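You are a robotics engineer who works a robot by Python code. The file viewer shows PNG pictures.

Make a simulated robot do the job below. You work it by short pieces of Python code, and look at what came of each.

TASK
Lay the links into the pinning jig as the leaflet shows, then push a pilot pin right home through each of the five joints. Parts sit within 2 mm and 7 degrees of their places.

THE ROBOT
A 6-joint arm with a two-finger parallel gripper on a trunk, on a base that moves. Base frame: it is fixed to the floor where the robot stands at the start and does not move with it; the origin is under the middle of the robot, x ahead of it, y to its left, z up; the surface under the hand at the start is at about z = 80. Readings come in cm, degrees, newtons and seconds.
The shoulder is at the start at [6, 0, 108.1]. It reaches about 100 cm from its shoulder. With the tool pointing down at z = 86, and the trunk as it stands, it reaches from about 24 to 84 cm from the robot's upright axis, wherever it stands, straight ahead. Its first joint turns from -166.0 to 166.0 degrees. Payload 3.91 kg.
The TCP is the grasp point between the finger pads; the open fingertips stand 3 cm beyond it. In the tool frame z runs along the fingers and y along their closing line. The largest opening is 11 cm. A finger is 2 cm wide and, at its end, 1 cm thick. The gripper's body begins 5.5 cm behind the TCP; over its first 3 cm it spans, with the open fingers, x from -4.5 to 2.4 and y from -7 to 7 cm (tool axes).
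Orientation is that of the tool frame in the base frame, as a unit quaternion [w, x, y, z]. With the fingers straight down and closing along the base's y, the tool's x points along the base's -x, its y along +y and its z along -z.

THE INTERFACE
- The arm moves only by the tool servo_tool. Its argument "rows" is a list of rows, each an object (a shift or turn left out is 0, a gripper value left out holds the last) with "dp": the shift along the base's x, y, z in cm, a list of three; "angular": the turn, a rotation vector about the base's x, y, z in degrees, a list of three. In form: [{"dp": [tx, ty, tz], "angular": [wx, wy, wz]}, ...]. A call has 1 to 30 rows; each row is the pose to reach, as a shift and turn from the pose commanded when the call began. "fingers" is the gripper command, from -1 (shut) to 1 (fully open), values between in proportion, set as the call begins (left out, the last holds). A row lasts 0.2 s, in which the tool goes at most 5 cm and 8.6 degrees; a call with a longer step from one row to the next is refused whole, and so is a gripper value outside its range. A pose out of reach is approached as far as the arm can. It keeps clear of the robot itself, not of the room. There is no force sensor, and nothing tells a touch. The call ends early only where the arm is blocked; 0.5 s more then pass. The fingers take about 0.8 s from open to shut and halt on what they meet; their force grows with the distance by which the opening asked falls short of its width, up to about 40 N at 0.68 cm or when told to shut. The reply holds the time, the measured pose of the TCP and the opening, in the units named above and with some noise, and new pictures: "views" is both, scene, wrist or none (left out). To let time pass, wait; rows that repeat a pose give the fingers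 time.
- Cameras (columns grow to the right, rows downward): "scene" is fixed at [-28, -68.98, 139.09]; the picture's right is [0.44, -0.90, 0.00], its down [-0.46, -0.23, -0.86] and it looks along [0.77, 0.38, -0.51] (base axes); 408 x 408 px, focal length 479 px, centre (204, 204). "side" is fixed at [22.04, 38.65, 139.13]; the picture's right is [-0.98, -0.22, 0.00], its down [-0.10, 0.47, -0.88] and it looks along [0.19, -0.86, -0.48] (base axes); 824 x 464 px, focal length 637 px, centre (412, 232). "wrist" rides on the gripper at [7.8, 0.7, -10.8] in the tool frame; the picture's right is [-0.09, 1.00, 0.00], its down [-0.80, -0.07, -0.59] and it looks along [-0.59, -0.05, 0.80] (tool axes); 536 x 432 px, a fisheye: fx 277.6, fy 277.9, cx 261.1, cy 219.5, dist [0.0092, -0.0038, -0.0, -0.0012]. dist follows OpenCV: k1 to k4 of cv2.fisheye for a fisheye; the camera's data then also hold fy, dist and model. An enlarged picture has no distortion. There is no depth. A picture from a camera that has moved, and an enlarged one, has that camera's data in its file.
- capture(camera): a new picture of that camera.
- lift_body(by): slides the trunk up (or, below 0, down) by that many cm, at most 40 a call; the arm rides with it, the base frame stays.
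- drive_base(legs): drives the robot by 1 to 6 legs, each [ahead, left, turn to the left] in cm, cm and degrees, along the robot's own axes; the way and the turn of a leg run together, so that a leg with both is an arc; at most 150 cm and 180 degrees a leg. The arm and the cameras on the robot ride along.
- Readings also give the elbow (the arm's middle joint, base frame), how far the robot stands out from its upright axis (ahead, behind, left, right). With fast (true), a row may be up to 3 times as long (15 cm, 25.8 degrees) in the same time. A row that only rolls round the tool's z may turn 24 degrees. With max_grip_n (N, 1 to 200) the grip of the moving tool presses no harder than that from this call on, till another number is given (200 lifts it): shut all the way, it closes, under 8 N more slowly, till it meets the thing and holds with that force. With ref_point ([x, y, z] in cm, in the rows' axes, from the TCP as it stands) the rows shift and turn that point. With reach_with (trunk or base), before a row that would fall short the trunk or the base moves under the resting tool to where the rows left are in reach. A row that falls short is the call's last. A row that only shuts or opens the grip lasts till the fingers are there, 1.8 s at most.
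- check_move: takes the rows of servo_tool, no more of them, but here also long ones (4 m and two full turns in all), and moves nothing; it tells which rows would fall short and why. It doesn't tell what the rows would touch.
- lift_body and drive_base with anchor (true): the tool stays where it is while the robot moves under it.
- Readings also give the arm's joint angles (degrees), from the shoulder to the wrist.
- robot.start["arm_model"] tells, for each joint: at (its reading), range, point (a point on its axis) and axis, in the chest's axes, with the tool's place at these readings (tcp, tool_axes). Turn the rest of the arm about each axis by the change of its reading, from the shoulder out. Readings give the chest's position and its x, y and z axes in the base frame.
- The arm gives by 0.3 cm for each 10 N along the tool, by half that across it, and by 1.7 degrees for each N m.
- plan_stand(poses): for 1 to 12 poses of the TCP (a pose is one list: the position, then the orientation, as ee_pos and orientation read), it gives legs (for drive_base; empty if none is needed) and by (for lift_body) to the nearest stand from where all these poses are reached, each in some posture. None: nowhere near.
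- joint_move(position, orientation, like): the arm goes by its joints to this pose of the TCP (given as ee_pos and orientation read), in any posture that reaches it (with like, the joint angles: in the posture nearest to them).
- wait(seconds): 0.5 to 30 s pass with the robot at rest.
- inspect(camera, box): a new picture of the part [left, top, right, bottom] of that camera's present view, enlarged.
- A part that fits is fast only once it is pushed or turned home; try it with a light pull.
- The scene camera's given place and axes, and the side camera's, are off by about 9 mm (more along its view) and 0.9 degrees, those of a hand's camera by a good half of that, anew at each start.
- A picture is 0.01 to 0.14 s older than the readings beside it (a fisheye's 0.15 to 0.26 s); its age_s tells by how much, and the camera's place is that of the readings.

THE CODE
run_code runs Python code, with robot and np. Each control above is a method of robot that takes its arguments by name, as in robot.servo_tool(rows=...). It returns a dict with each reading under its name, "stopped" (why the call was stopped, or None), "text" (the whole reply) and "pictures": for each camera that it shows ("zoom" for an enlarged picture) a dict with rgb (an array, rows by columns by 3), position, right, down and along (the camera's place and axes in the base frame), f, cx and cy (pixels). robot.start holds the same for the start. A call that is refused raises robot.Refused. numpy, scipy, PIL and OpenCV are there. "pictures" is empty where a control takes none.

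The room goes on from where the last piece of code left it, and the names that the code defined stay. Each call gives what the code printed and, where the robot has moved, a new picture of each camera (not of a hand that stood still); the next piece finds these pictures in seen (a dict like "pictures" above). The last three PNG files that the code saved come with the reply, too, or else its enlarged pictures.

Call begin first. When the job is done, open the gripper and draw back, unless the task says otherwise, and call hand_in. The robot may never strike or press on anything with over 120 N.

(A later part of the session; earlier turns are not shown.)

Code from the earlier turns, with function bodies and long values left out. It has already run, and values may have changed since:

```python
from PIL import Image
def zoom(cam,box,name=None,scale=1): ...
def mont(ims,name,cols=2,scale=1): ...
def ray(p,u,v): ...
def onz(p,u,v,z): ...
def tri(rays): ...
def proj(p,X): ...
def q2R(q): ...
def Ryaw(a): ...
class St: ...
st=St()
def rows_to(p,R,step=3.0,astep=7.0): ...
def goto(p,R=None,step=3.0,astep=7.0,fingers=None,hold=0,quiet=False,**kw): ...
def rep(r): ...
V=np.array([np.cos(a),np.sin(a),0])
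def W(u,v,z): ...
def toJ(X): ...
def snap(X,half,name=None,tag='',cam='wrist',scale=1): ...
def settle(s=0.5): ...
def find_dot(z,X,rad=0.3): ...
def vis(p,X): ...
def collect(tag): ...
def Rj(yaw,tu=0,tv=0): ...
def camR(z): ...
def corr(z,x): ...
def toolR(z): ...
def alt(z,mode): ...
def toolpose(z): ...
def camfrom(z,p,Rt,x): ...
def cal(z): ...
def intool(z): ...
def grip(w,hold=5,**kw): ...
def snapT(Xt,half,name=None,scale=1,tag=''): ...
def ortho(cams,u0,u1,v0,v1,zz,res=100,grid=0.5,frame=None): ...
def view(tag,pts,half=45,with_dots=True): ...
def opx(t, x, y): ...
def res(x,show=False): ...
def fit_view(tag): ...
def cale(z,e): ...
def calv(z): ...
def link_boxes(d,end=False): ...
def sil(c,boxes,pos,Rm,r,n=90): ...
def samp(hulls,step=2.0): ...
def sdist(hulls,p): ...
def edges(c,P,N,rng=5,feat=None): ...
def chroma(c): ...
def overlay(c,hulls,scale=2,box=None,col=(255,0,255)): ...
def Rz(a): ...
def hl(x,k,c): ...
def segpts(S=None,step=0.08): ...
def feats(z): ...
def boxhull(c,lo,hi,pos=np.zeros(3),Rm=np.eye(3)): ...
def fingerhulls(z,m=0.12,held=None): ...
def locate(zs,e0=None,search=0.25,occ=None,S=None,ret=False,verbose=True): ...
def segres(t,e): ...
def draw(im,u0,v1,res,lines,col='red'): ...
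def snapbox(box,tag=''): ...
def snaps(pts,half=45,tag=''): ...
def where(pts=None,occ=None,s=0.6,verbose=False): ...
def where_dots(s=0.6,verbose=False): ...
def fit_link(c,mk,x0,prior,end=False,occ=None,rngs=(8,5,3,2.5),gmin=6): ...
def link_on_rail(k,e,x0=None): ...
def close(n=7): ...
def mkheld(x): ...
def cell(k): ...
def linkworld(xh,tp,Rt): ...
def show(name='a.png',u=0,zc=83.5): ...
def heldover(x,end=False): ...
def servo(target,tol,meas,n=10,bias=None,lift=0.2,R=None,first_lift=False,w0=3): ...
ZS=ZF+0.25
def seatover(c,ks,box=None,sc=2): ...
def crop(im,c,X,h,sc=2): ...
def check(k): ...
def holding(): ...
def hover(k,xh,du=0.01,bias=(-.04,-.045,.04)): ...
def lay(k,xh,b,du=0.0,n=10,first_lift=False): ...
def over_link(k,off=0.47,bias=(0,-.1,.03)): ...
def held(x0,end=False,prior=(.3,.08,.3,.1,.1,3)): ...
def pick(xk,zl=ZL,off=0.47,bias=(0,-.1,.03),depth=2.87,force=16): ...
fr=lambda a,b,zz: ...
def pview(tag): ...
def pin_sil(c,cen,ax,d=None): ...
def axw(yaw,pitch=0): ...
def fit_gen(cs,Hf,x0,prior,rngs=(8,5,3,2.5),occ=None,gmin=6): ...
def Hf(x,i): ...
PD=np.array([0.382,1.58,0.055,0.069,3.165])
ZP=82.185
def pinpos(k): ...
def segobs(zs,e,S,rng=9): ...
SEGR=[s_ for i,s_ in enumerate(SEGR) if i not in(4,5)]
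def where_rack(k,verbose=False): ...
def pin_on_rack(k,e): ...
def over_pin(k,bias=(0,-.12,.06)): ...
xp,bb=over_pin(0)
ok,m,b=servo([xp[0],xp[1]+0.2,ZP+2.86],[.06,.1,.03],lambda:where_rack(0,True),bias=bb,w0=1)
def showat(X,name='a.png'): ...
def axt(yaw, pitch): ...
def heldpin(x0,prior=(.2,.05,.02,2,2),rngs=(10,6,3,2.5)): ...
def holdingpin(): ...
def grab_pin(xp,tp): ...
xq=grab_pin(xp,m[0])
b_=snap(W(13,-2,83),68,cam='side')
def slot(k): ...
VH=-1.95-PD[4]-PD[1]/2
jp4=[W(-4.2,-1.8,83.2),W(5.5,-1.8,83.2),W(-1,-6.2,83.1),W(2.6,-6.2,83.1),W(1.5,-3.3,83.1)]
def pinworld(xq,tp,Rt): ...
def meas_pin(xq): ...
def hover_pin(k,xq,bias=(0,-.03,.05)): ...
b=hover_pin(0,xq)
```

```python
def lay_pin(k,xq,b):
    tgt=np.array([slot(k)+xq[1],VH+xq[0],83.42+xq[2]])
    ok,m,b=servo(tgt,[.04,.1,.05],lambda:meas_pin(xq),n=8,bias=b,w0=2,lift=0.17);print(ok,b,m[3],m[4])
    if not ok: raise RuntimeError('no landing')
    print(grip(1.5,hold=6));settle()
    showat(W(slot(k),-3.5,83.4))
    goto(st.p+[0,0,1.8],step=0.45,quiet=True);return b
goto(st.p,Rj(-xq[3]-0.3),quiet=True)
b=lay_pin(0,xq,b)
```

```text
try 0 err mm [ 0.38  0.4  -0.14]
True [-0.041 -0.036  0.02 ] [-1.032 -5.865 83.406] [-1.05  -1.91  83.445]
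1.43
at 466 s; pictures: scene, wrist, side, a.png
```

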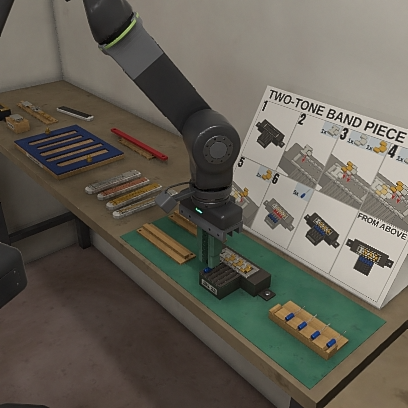

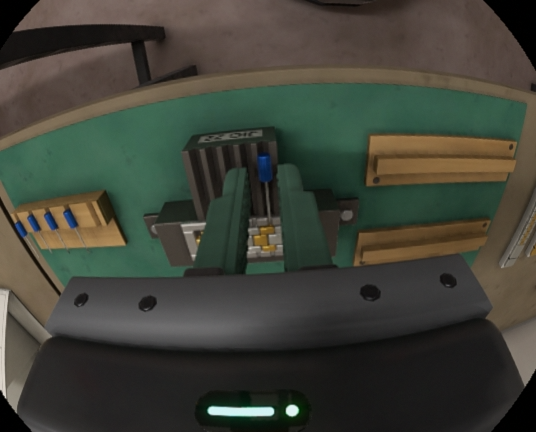

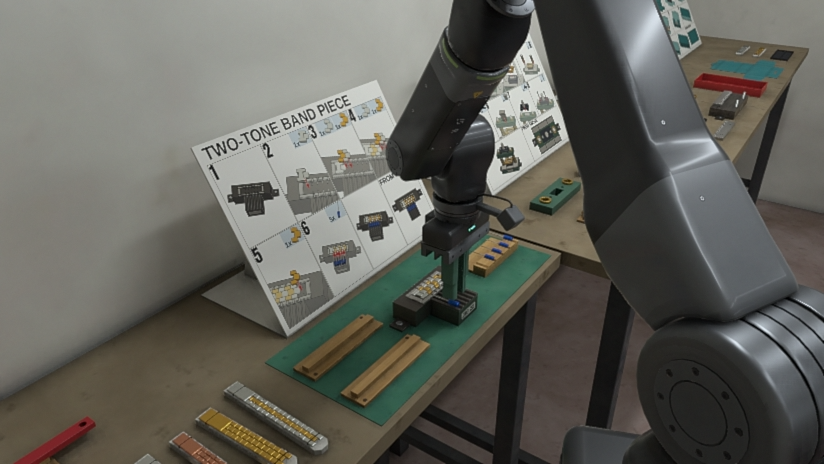

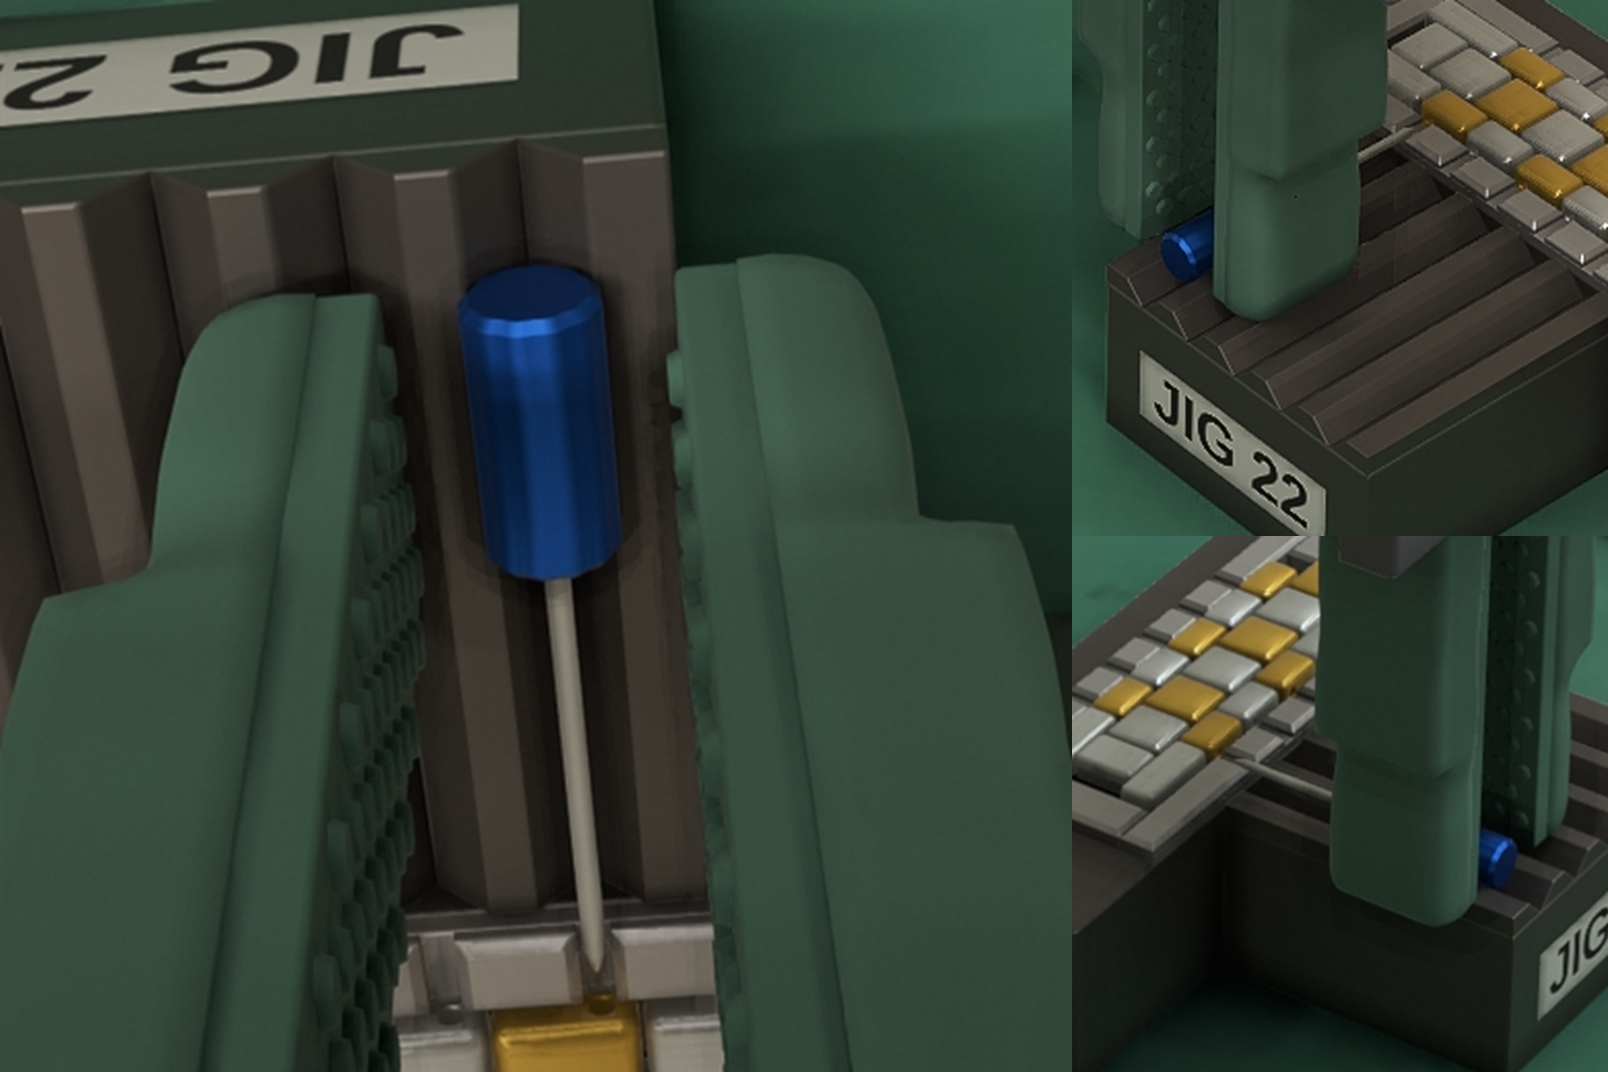

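```python
jp5=[W(-4.5,0,83.3),W(-0.5,0,83.3),W(5,0,83.3),W(2.5,-4,83),W(2.5,-6.3,83)]
PINS={}
def pinocc(c):
    H=[]
    for k,v in PINS.items(): H+=pin_sil(c,W(slot(k),v,ZS),V,PD+[.08,.5,0,.03,0])
    return H
def meas_push(verbose=False):
    return where(jp5,occ=pinocc if PINS else None,verbose=verbose)
def pushview(k,name='a.png',vexp=None):
    tp,Rt,zs,e=meas_push();pad=toJ(W(*tp)+Rt@np.array([0,-st.last['width']/2,3.0]))
    zs2=snaps([W(slot(k),-5.2,ZS),W(slot(k),-2.6,ZS),W(slot(k),0,ZS)]);cs=[cale(z,e) for z in zs2]
    im=ortho(cs,-2.6,4.4,-7.6,1.8,ZS,110,0.5)
    a=snap(W(slot(k),-2.5,83.4),34,cam='scene');b=snap(W(slot(k),-2.5,83.4),68,cam='side')
    M=Image.new('RGB',(770+690,1034));M.paste(im,(0,0))
    M.paste(Image.fromarray(a['rgb'][84:324,44:364]).resize((690,517),Image.LANCZOS),(770,0))
    M.paste(Image.fromarray(b['rgb'][52:412,172:652]).resize((690,517),Image.LANCZOS),(770,517));M.save(name)
    print('pad',pad,'hand-cmd',tp-toJ(st.p));return pad,cs
def start_push(k,bias=(0,-.12,.06)):
    PINS[k]=VH
    goto(np.r_[st.p[:2],88.5],quiet=True)
    t=np.array([slot(k)+0.45,-7.0+5.5,86.27])
    goto(W(t[0],t[1],88.5),Rj(-90),quiet=True);grip(11,hold=7)
    goto(W(*(t-bias+[0,0,0.9])),step=0.7,quiet=True)
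    tp=meas_push(True)[0];bias=(np.array(bias)+tp-toJ(st.p))/2
    ok,m,b=servo(t,[.12,.12,.05],meas_push,n=6,bias=bias,w0=2);print(ok,b)
    if not ok: raise RuntimeError('no landing')
    return t,b
def push_to(k,t,b,vpad,step=0.08):
    goto(W(*(np.array([t[0],vpad+5.5,t[2]])-b)),step=step,quiet=True);PINS[k]=vpad+0.79
t,b=start_push(0)
pushview(0,'b.png')
push_to(0,t,b,-5.75)
pad,cs=pushview(0)
```

```text
locate n 1235 med 0.25 e(uvz) [-0.107 -0.022 -0.005] yaw 0.07
  try 0 err mm [0.53 0.1  0.06]
True [ 0.016 -0.097  0.046]
pad [-0.569 -6.954 83.197] hand-cmd [ 0.034 -0.061 -0.035]
pad [-0.572 -5.721 83.298] hand-cmd [ 0.052 -0.075  0.067]
at 480 s; pictures: scene, wrist, side, b.png, a.png
```

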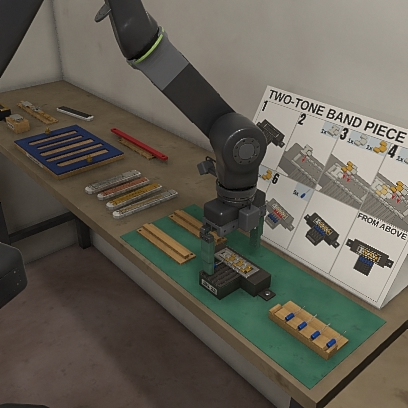

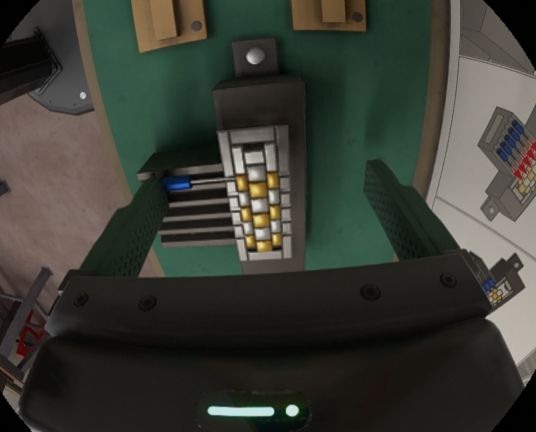

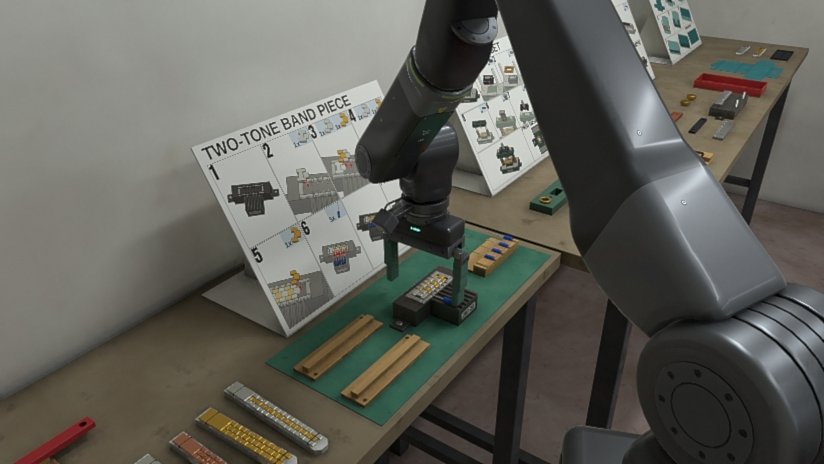

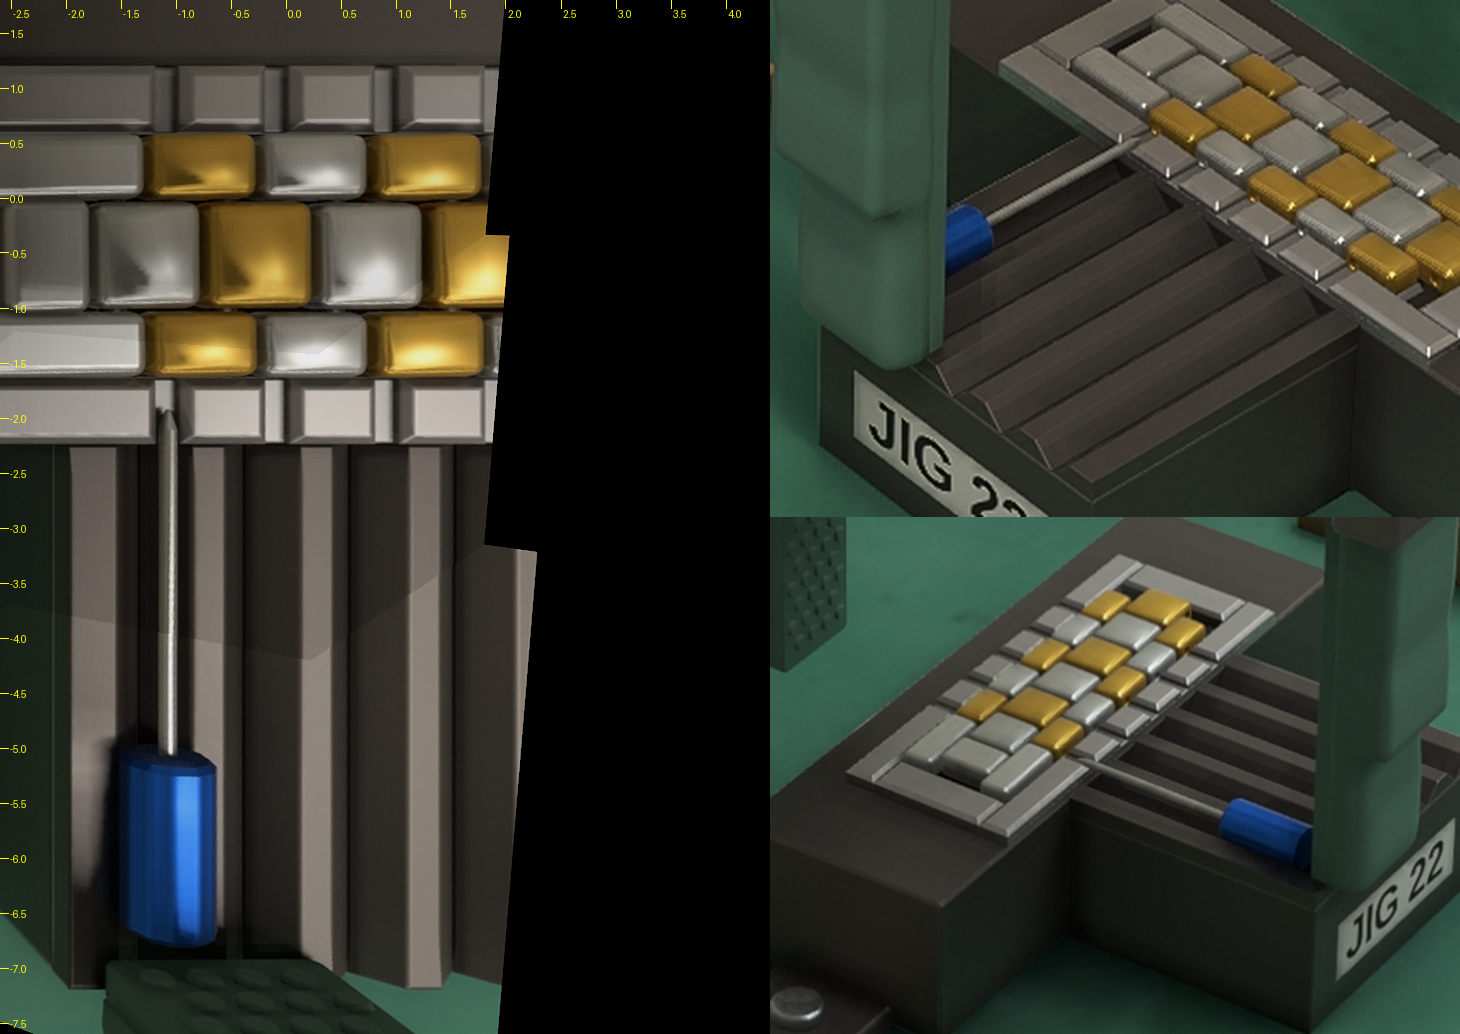

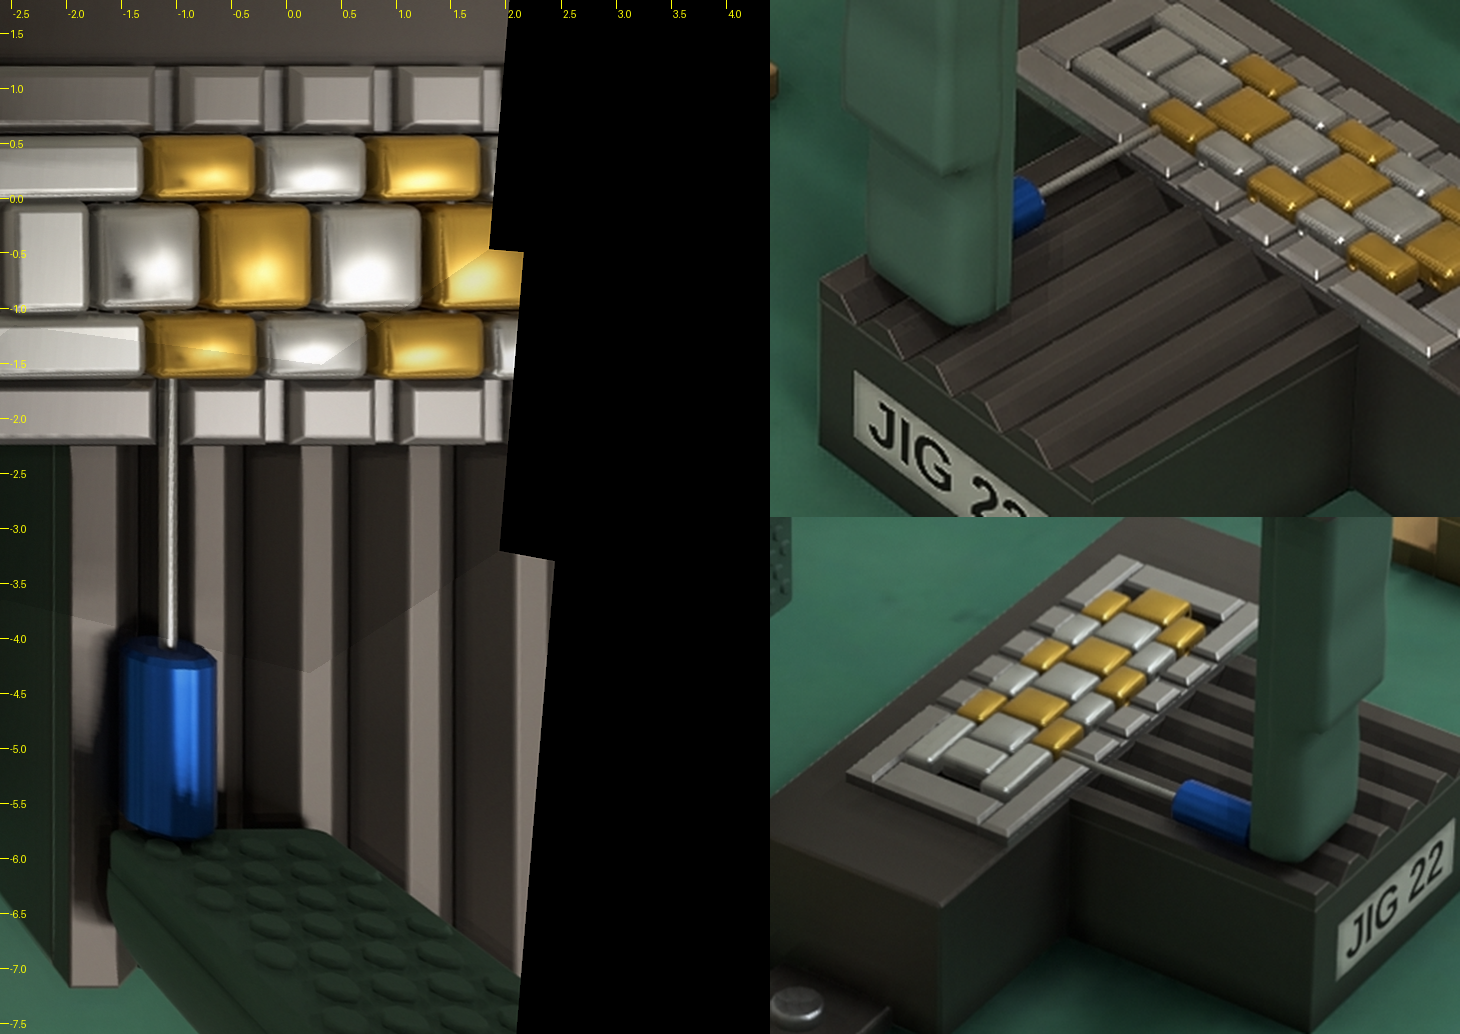

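```python
def padnow():
    tp,Rt,zs,e=meas_push();return toJ(W(*tp)+Rt@np.array([0,-st.last['width']/2,3.0]))
def push_steps(k,t,b,vs):
    for v in vs:
        push_to(k,t,b,v);pad=padnow();lag=v-pad[1];print('aim',v,'pad',pad,'lag mm',round(lag*10,2))
        if lag>0.15: return False
    return True
ok=push_steps(0,t,b,[-5.4,-4.9,-4.5,-4.1])
pad,cs=pushview(0)
```

```text
aim -5.4 pad [-0.57  -5.428 83.216] lag mm 0.28
aim -4.9 pad [-0.61  -4.906 83.262] lag mm 0.06
aim -4.5 pad [-0.589 -4.481 83.211] lag mm -0.19
aim -4.1 pad [-0.643 -4.09  83.234] lag mm -0.1
pad [-0.642 -4.089 83.236] hand-cmd [-0.015 -0.092  0.006]
at 488 s; pictures: scene, wrist, side, a.png
```

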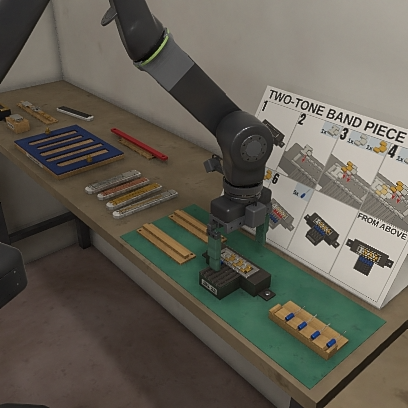

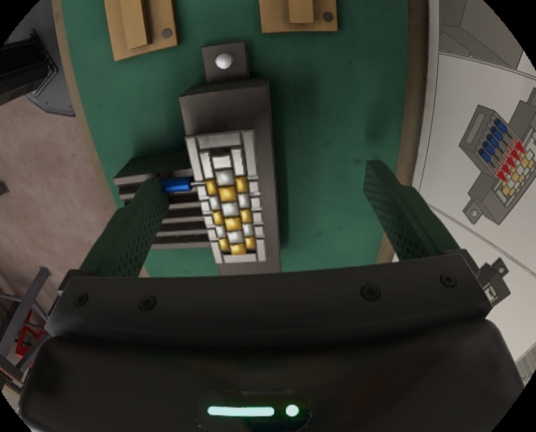

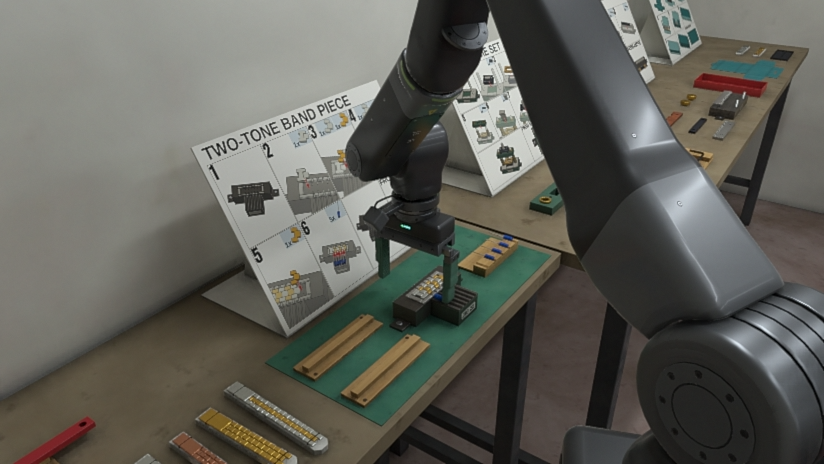

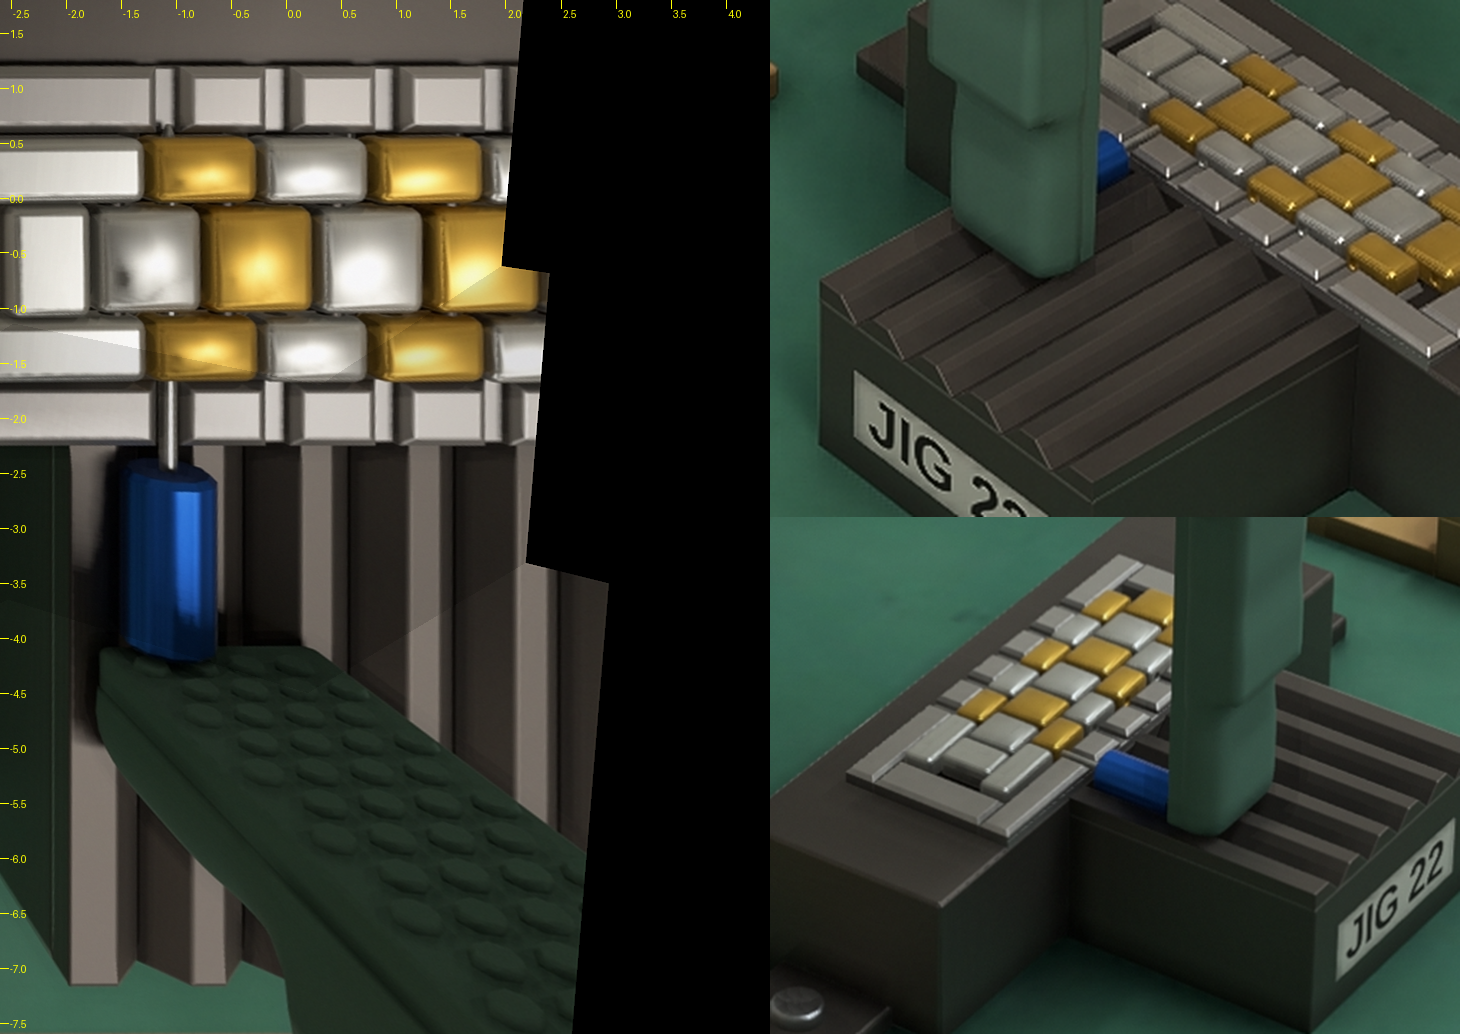

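```python
def push_home(k,t,b):
    push_to(k,t,b,-3.70,step=0.05);pad=padnow();print('home: pad',pad)
    goto(st.p-0.6*V,step=0.15,quiet=True);PINS[k]=-3.03
    return pushview(k)
pad,cs=push_home(0,t,b)
```

```text
home: pad [-0.602 -3.873 83.304]
pad [-0.653 -4.309 83.317] hand-cmd [-0.028 -0.113  0.087]
at 492 s; pictures: scene, wrist, side, a.png
```

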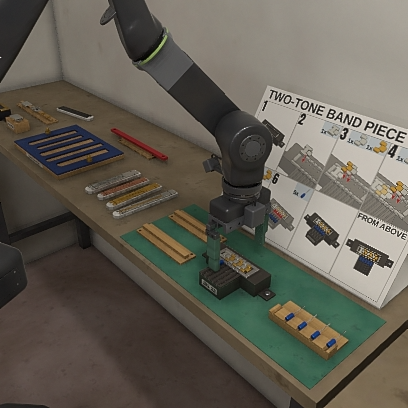

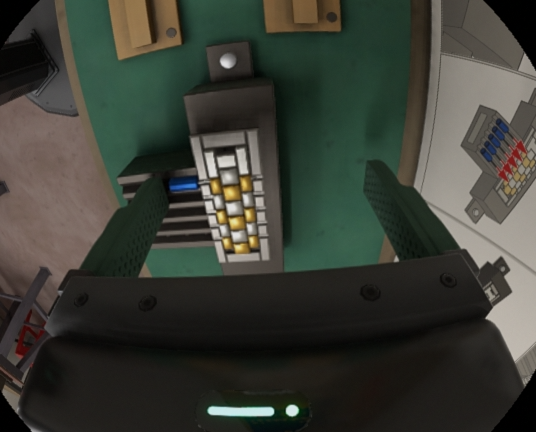

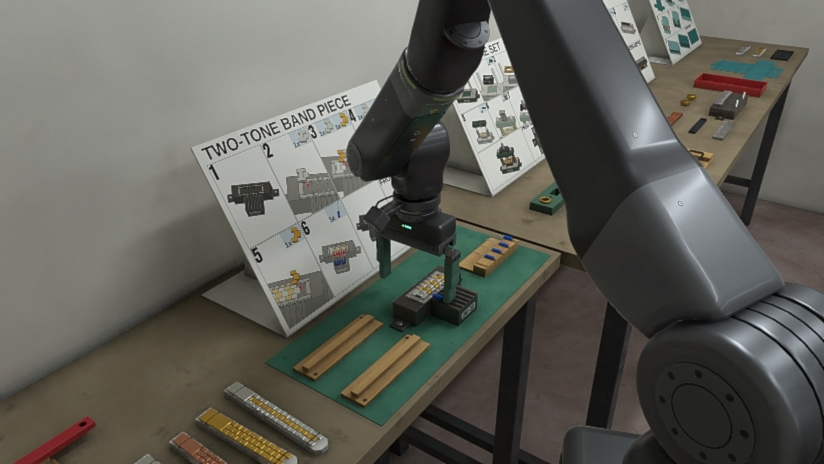

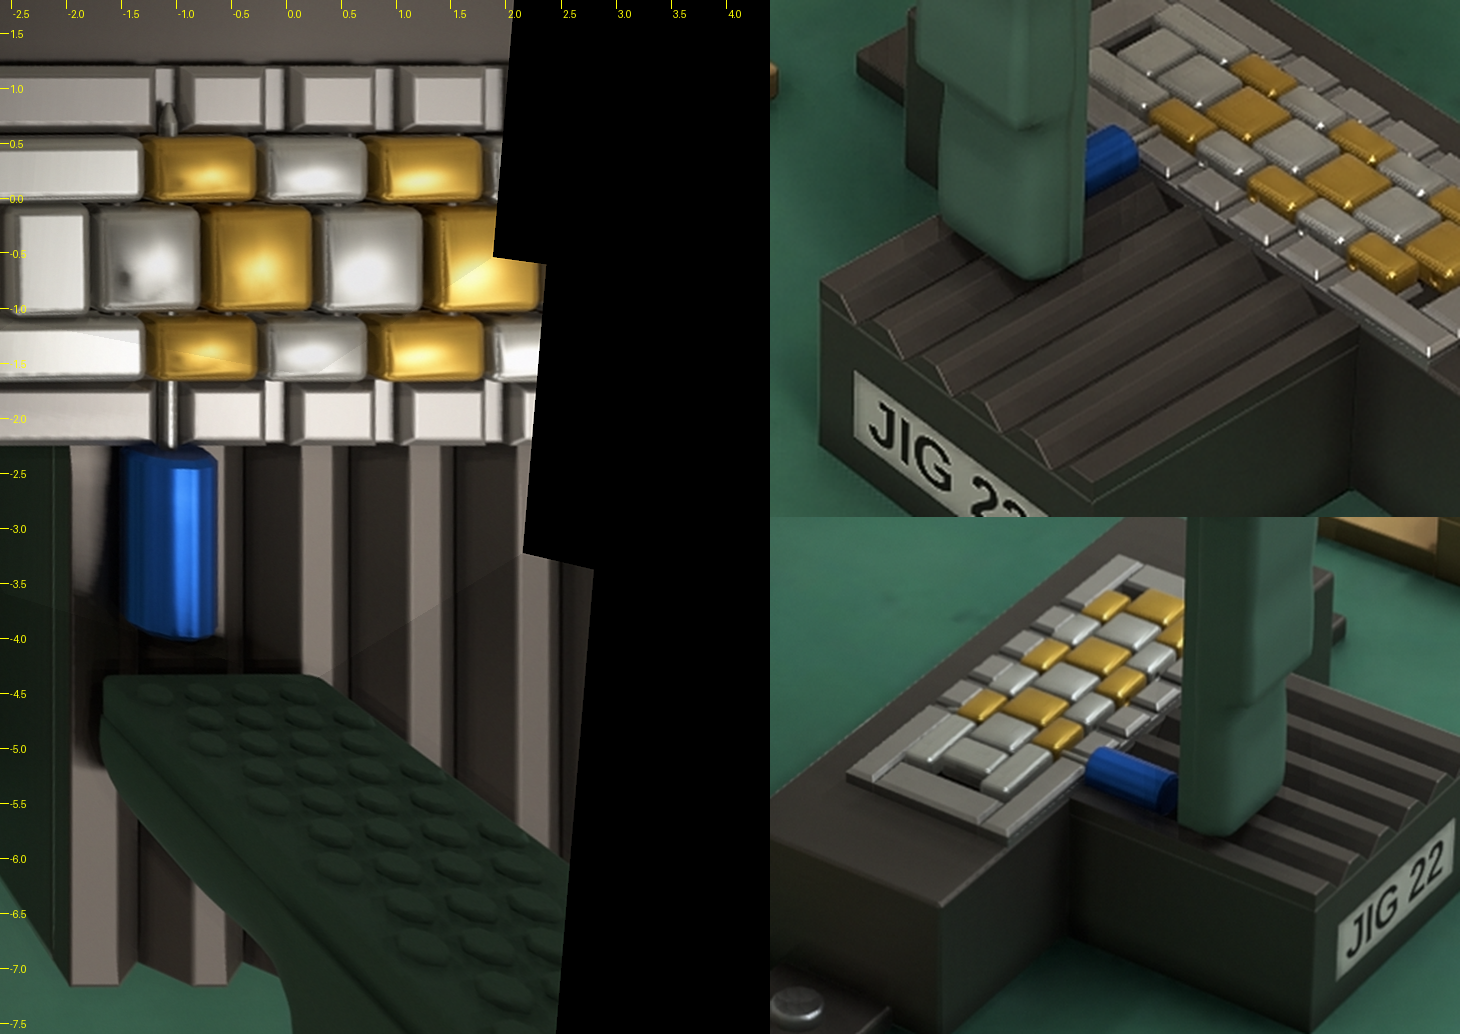

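```python
def pinv(k,cs):
    Hf=lambda x,i:pin_sil(cs[i],W(slot(k),x[0],ZS),V)[:1]
    x,m=fit_gen(cs,Hf,[-3.05],[.2],rngs=(8,4,2.5));return x[0]+PD[1]/2
print('front before',pinv(0,cs[1:2]))
push_to(0,t,b,-3.55,step=0.07);print(padnow(),st.last['width'])
goto(st.p-0.8*V,step=0.15,quiet=True);PINS[0]=-3.03
pad,cs=pushview(0);print('front after',pinv(0,cs[1:2]))
```

```text
front before -2.3073843780555863
[-0.623 -3.834 83.29 ] 11.0
pad [-0.605 -4.328 83.232] hand-cmd [ 0.021 -0.082  0.001]
front after -2.3053753734597526
at 498 s; pictures: scene, wrist, side, a.png
```

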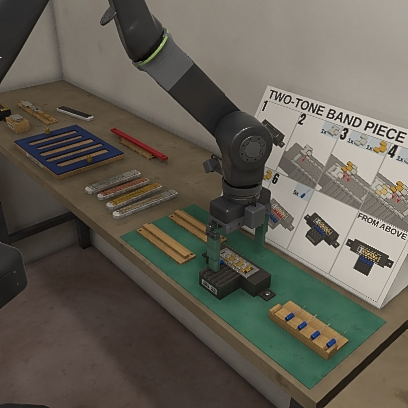

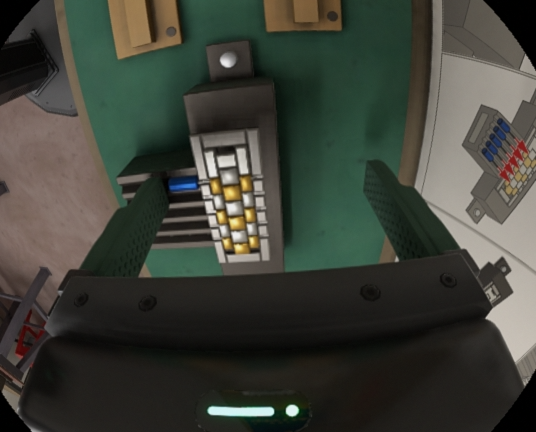

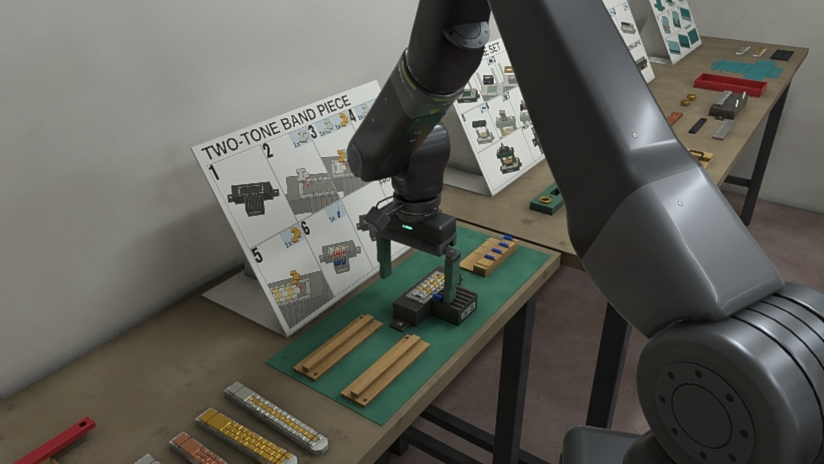

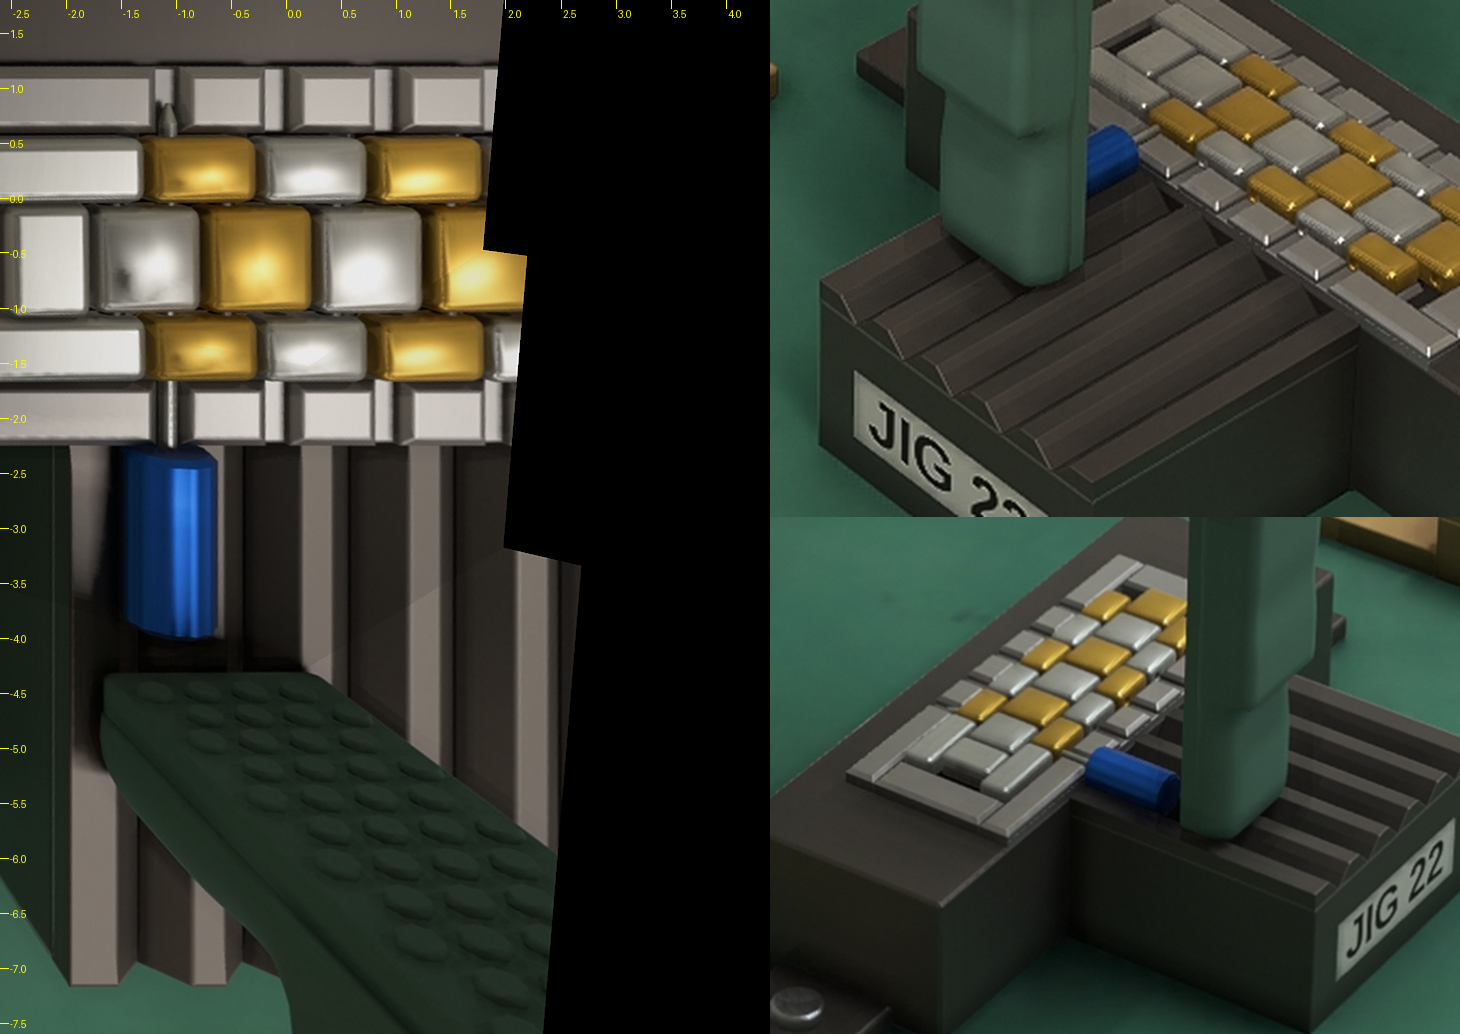

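```python
def fetch_pin(k):
    goto(st.p+[0,0,1.2],step=0.4,quiet=True)
    xp,bb=over_pin(k,bias=(0,-.03,.04))
    assert np.abs(xp[:2]-pinpos(k)[:2]).max()<0.12
    ok,m,b=servo([xp[0],xp[1]+0.2,ZP+2.86],[.06,.1,.03],lambda:where_rack(k,True),bias=(bb+[.03,-.03,.04])/2,w0=2,n=12);print(ok,b)
    if not ok: raise RuntimeError('no landing')
    return grab_pin(xp,m[0])
def meas_pin(xq):
    tp,Rt,zs,e=where(jp4,occ=pinocc,verbose=False);holdingpin();cen,tip=pinworld(xq,tp,Rt)
    return np.array([(cen[0]+tip[0])/2+xq[1],cen[1]+xq[0],cen[2]+xq[2]]),Rt,tp,cen,tip
def hover_pin(k,xq,bias=(-.04,-.04,.03)):
    goto(np.r_[st.p[:2],87.8],step=0.7,quiet=True);holdingpin()
    tgt=np.array([slot(k)+xq[1],VH+xq[0],83.8+xq[2]])
    goto(W(tgt[0],tgt[1],87.8),Rj(-xq[3]-0.3),step=1.0,quiet=True);holdingpin()
    ok,m,b=servo(tgt,[.06,.1,.08],lambda:meas_pin(xq),n=6,bias=bias,w0=2);print(ok,b,m[3],m[4])
    showat(W(slot(k),-3.5,83.4));return b
xq=fetch_pin(1)
b=hover_pin(1,xq)
```

```text
locate n 394 med 0.47 e(uvz) [-0.027 -0.056  0.071] yaw 0.03
hand [15.532 -2.6   86.125] pin [15.572 -2.821 -0.14 ] 0.4510361148890592 expected [15.563 -2.827 82.185]
  locate n 374 med 0.48 e(uvz) [-0.015  0.012  0.075] yaw 0.04
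  try 0 err mm [-1.26 -0.83  0.04]
  locate n 370 med 0.47 e(uvz) [0.054 0.08  0.1  ] yaw 0.05
  try 1 err mm [-0.66 -0.01  0.08]
  locate n 372 med 0.47 e(uvz) [0.018 0.045 0.013] yaw 0.04
  try 2 err mm [ 0.62 -0.48  0.27]
  locate n 366 med 0.5 e(uvz) [-0.037  0.11   0.134] yaw 0.06
  try 3 err mm [1.23 0.35 0.14]
  locate n 374 med 0.47 e(uvz) [-0.002  0.05   0.012] yaw 0.07
  try 4 err mm [ 0.62 -0.35  0.62]
  locate n 371 med 0.48 e(uvz) [ 0.008  0.165 -0.001] yaw 0.06
  try 5 err mm [ 0.5  -0.39  0.7 ]
  locate n 371 med 0.47 e(uvz) [0.052 0.073 0.069] yaw 0.06
  try 6 err mm [ 0.47 -0.37  0.65]
  locate n 365 med 0.48 e(uvz) [-0.051  0.083 -0.011] yaw 0.05
  try 7 err mm [ 0.47 -0.37  0.17]
True [-0.002 -0.066  0.12 ]
width 0.69
[0.163 0.    2.877 0.    0.   ] [0.179 0.003 2.875 0.008 0.407] 0.48613805275704913
[0.176 0.003 2.873 0.061 0.368] 0.45784473446678975 0.69
  try 0 err mm [ 0.51 -0.56  1.12]
  try 1 err mm [ 0.34 -0.19  1.25]
  try 2 err mm [ 1.6   0.16 -0.34]
  try 3 err mm [ 0.28 -0.01 -0.03]
True [ 0.022 -0.06   0.091] [-0.054 -5.906 83.797] [-0.047 -1.951 83.815]
at 544 s; pictures: scene, wrist, side, b.png, c.png, a.png
```

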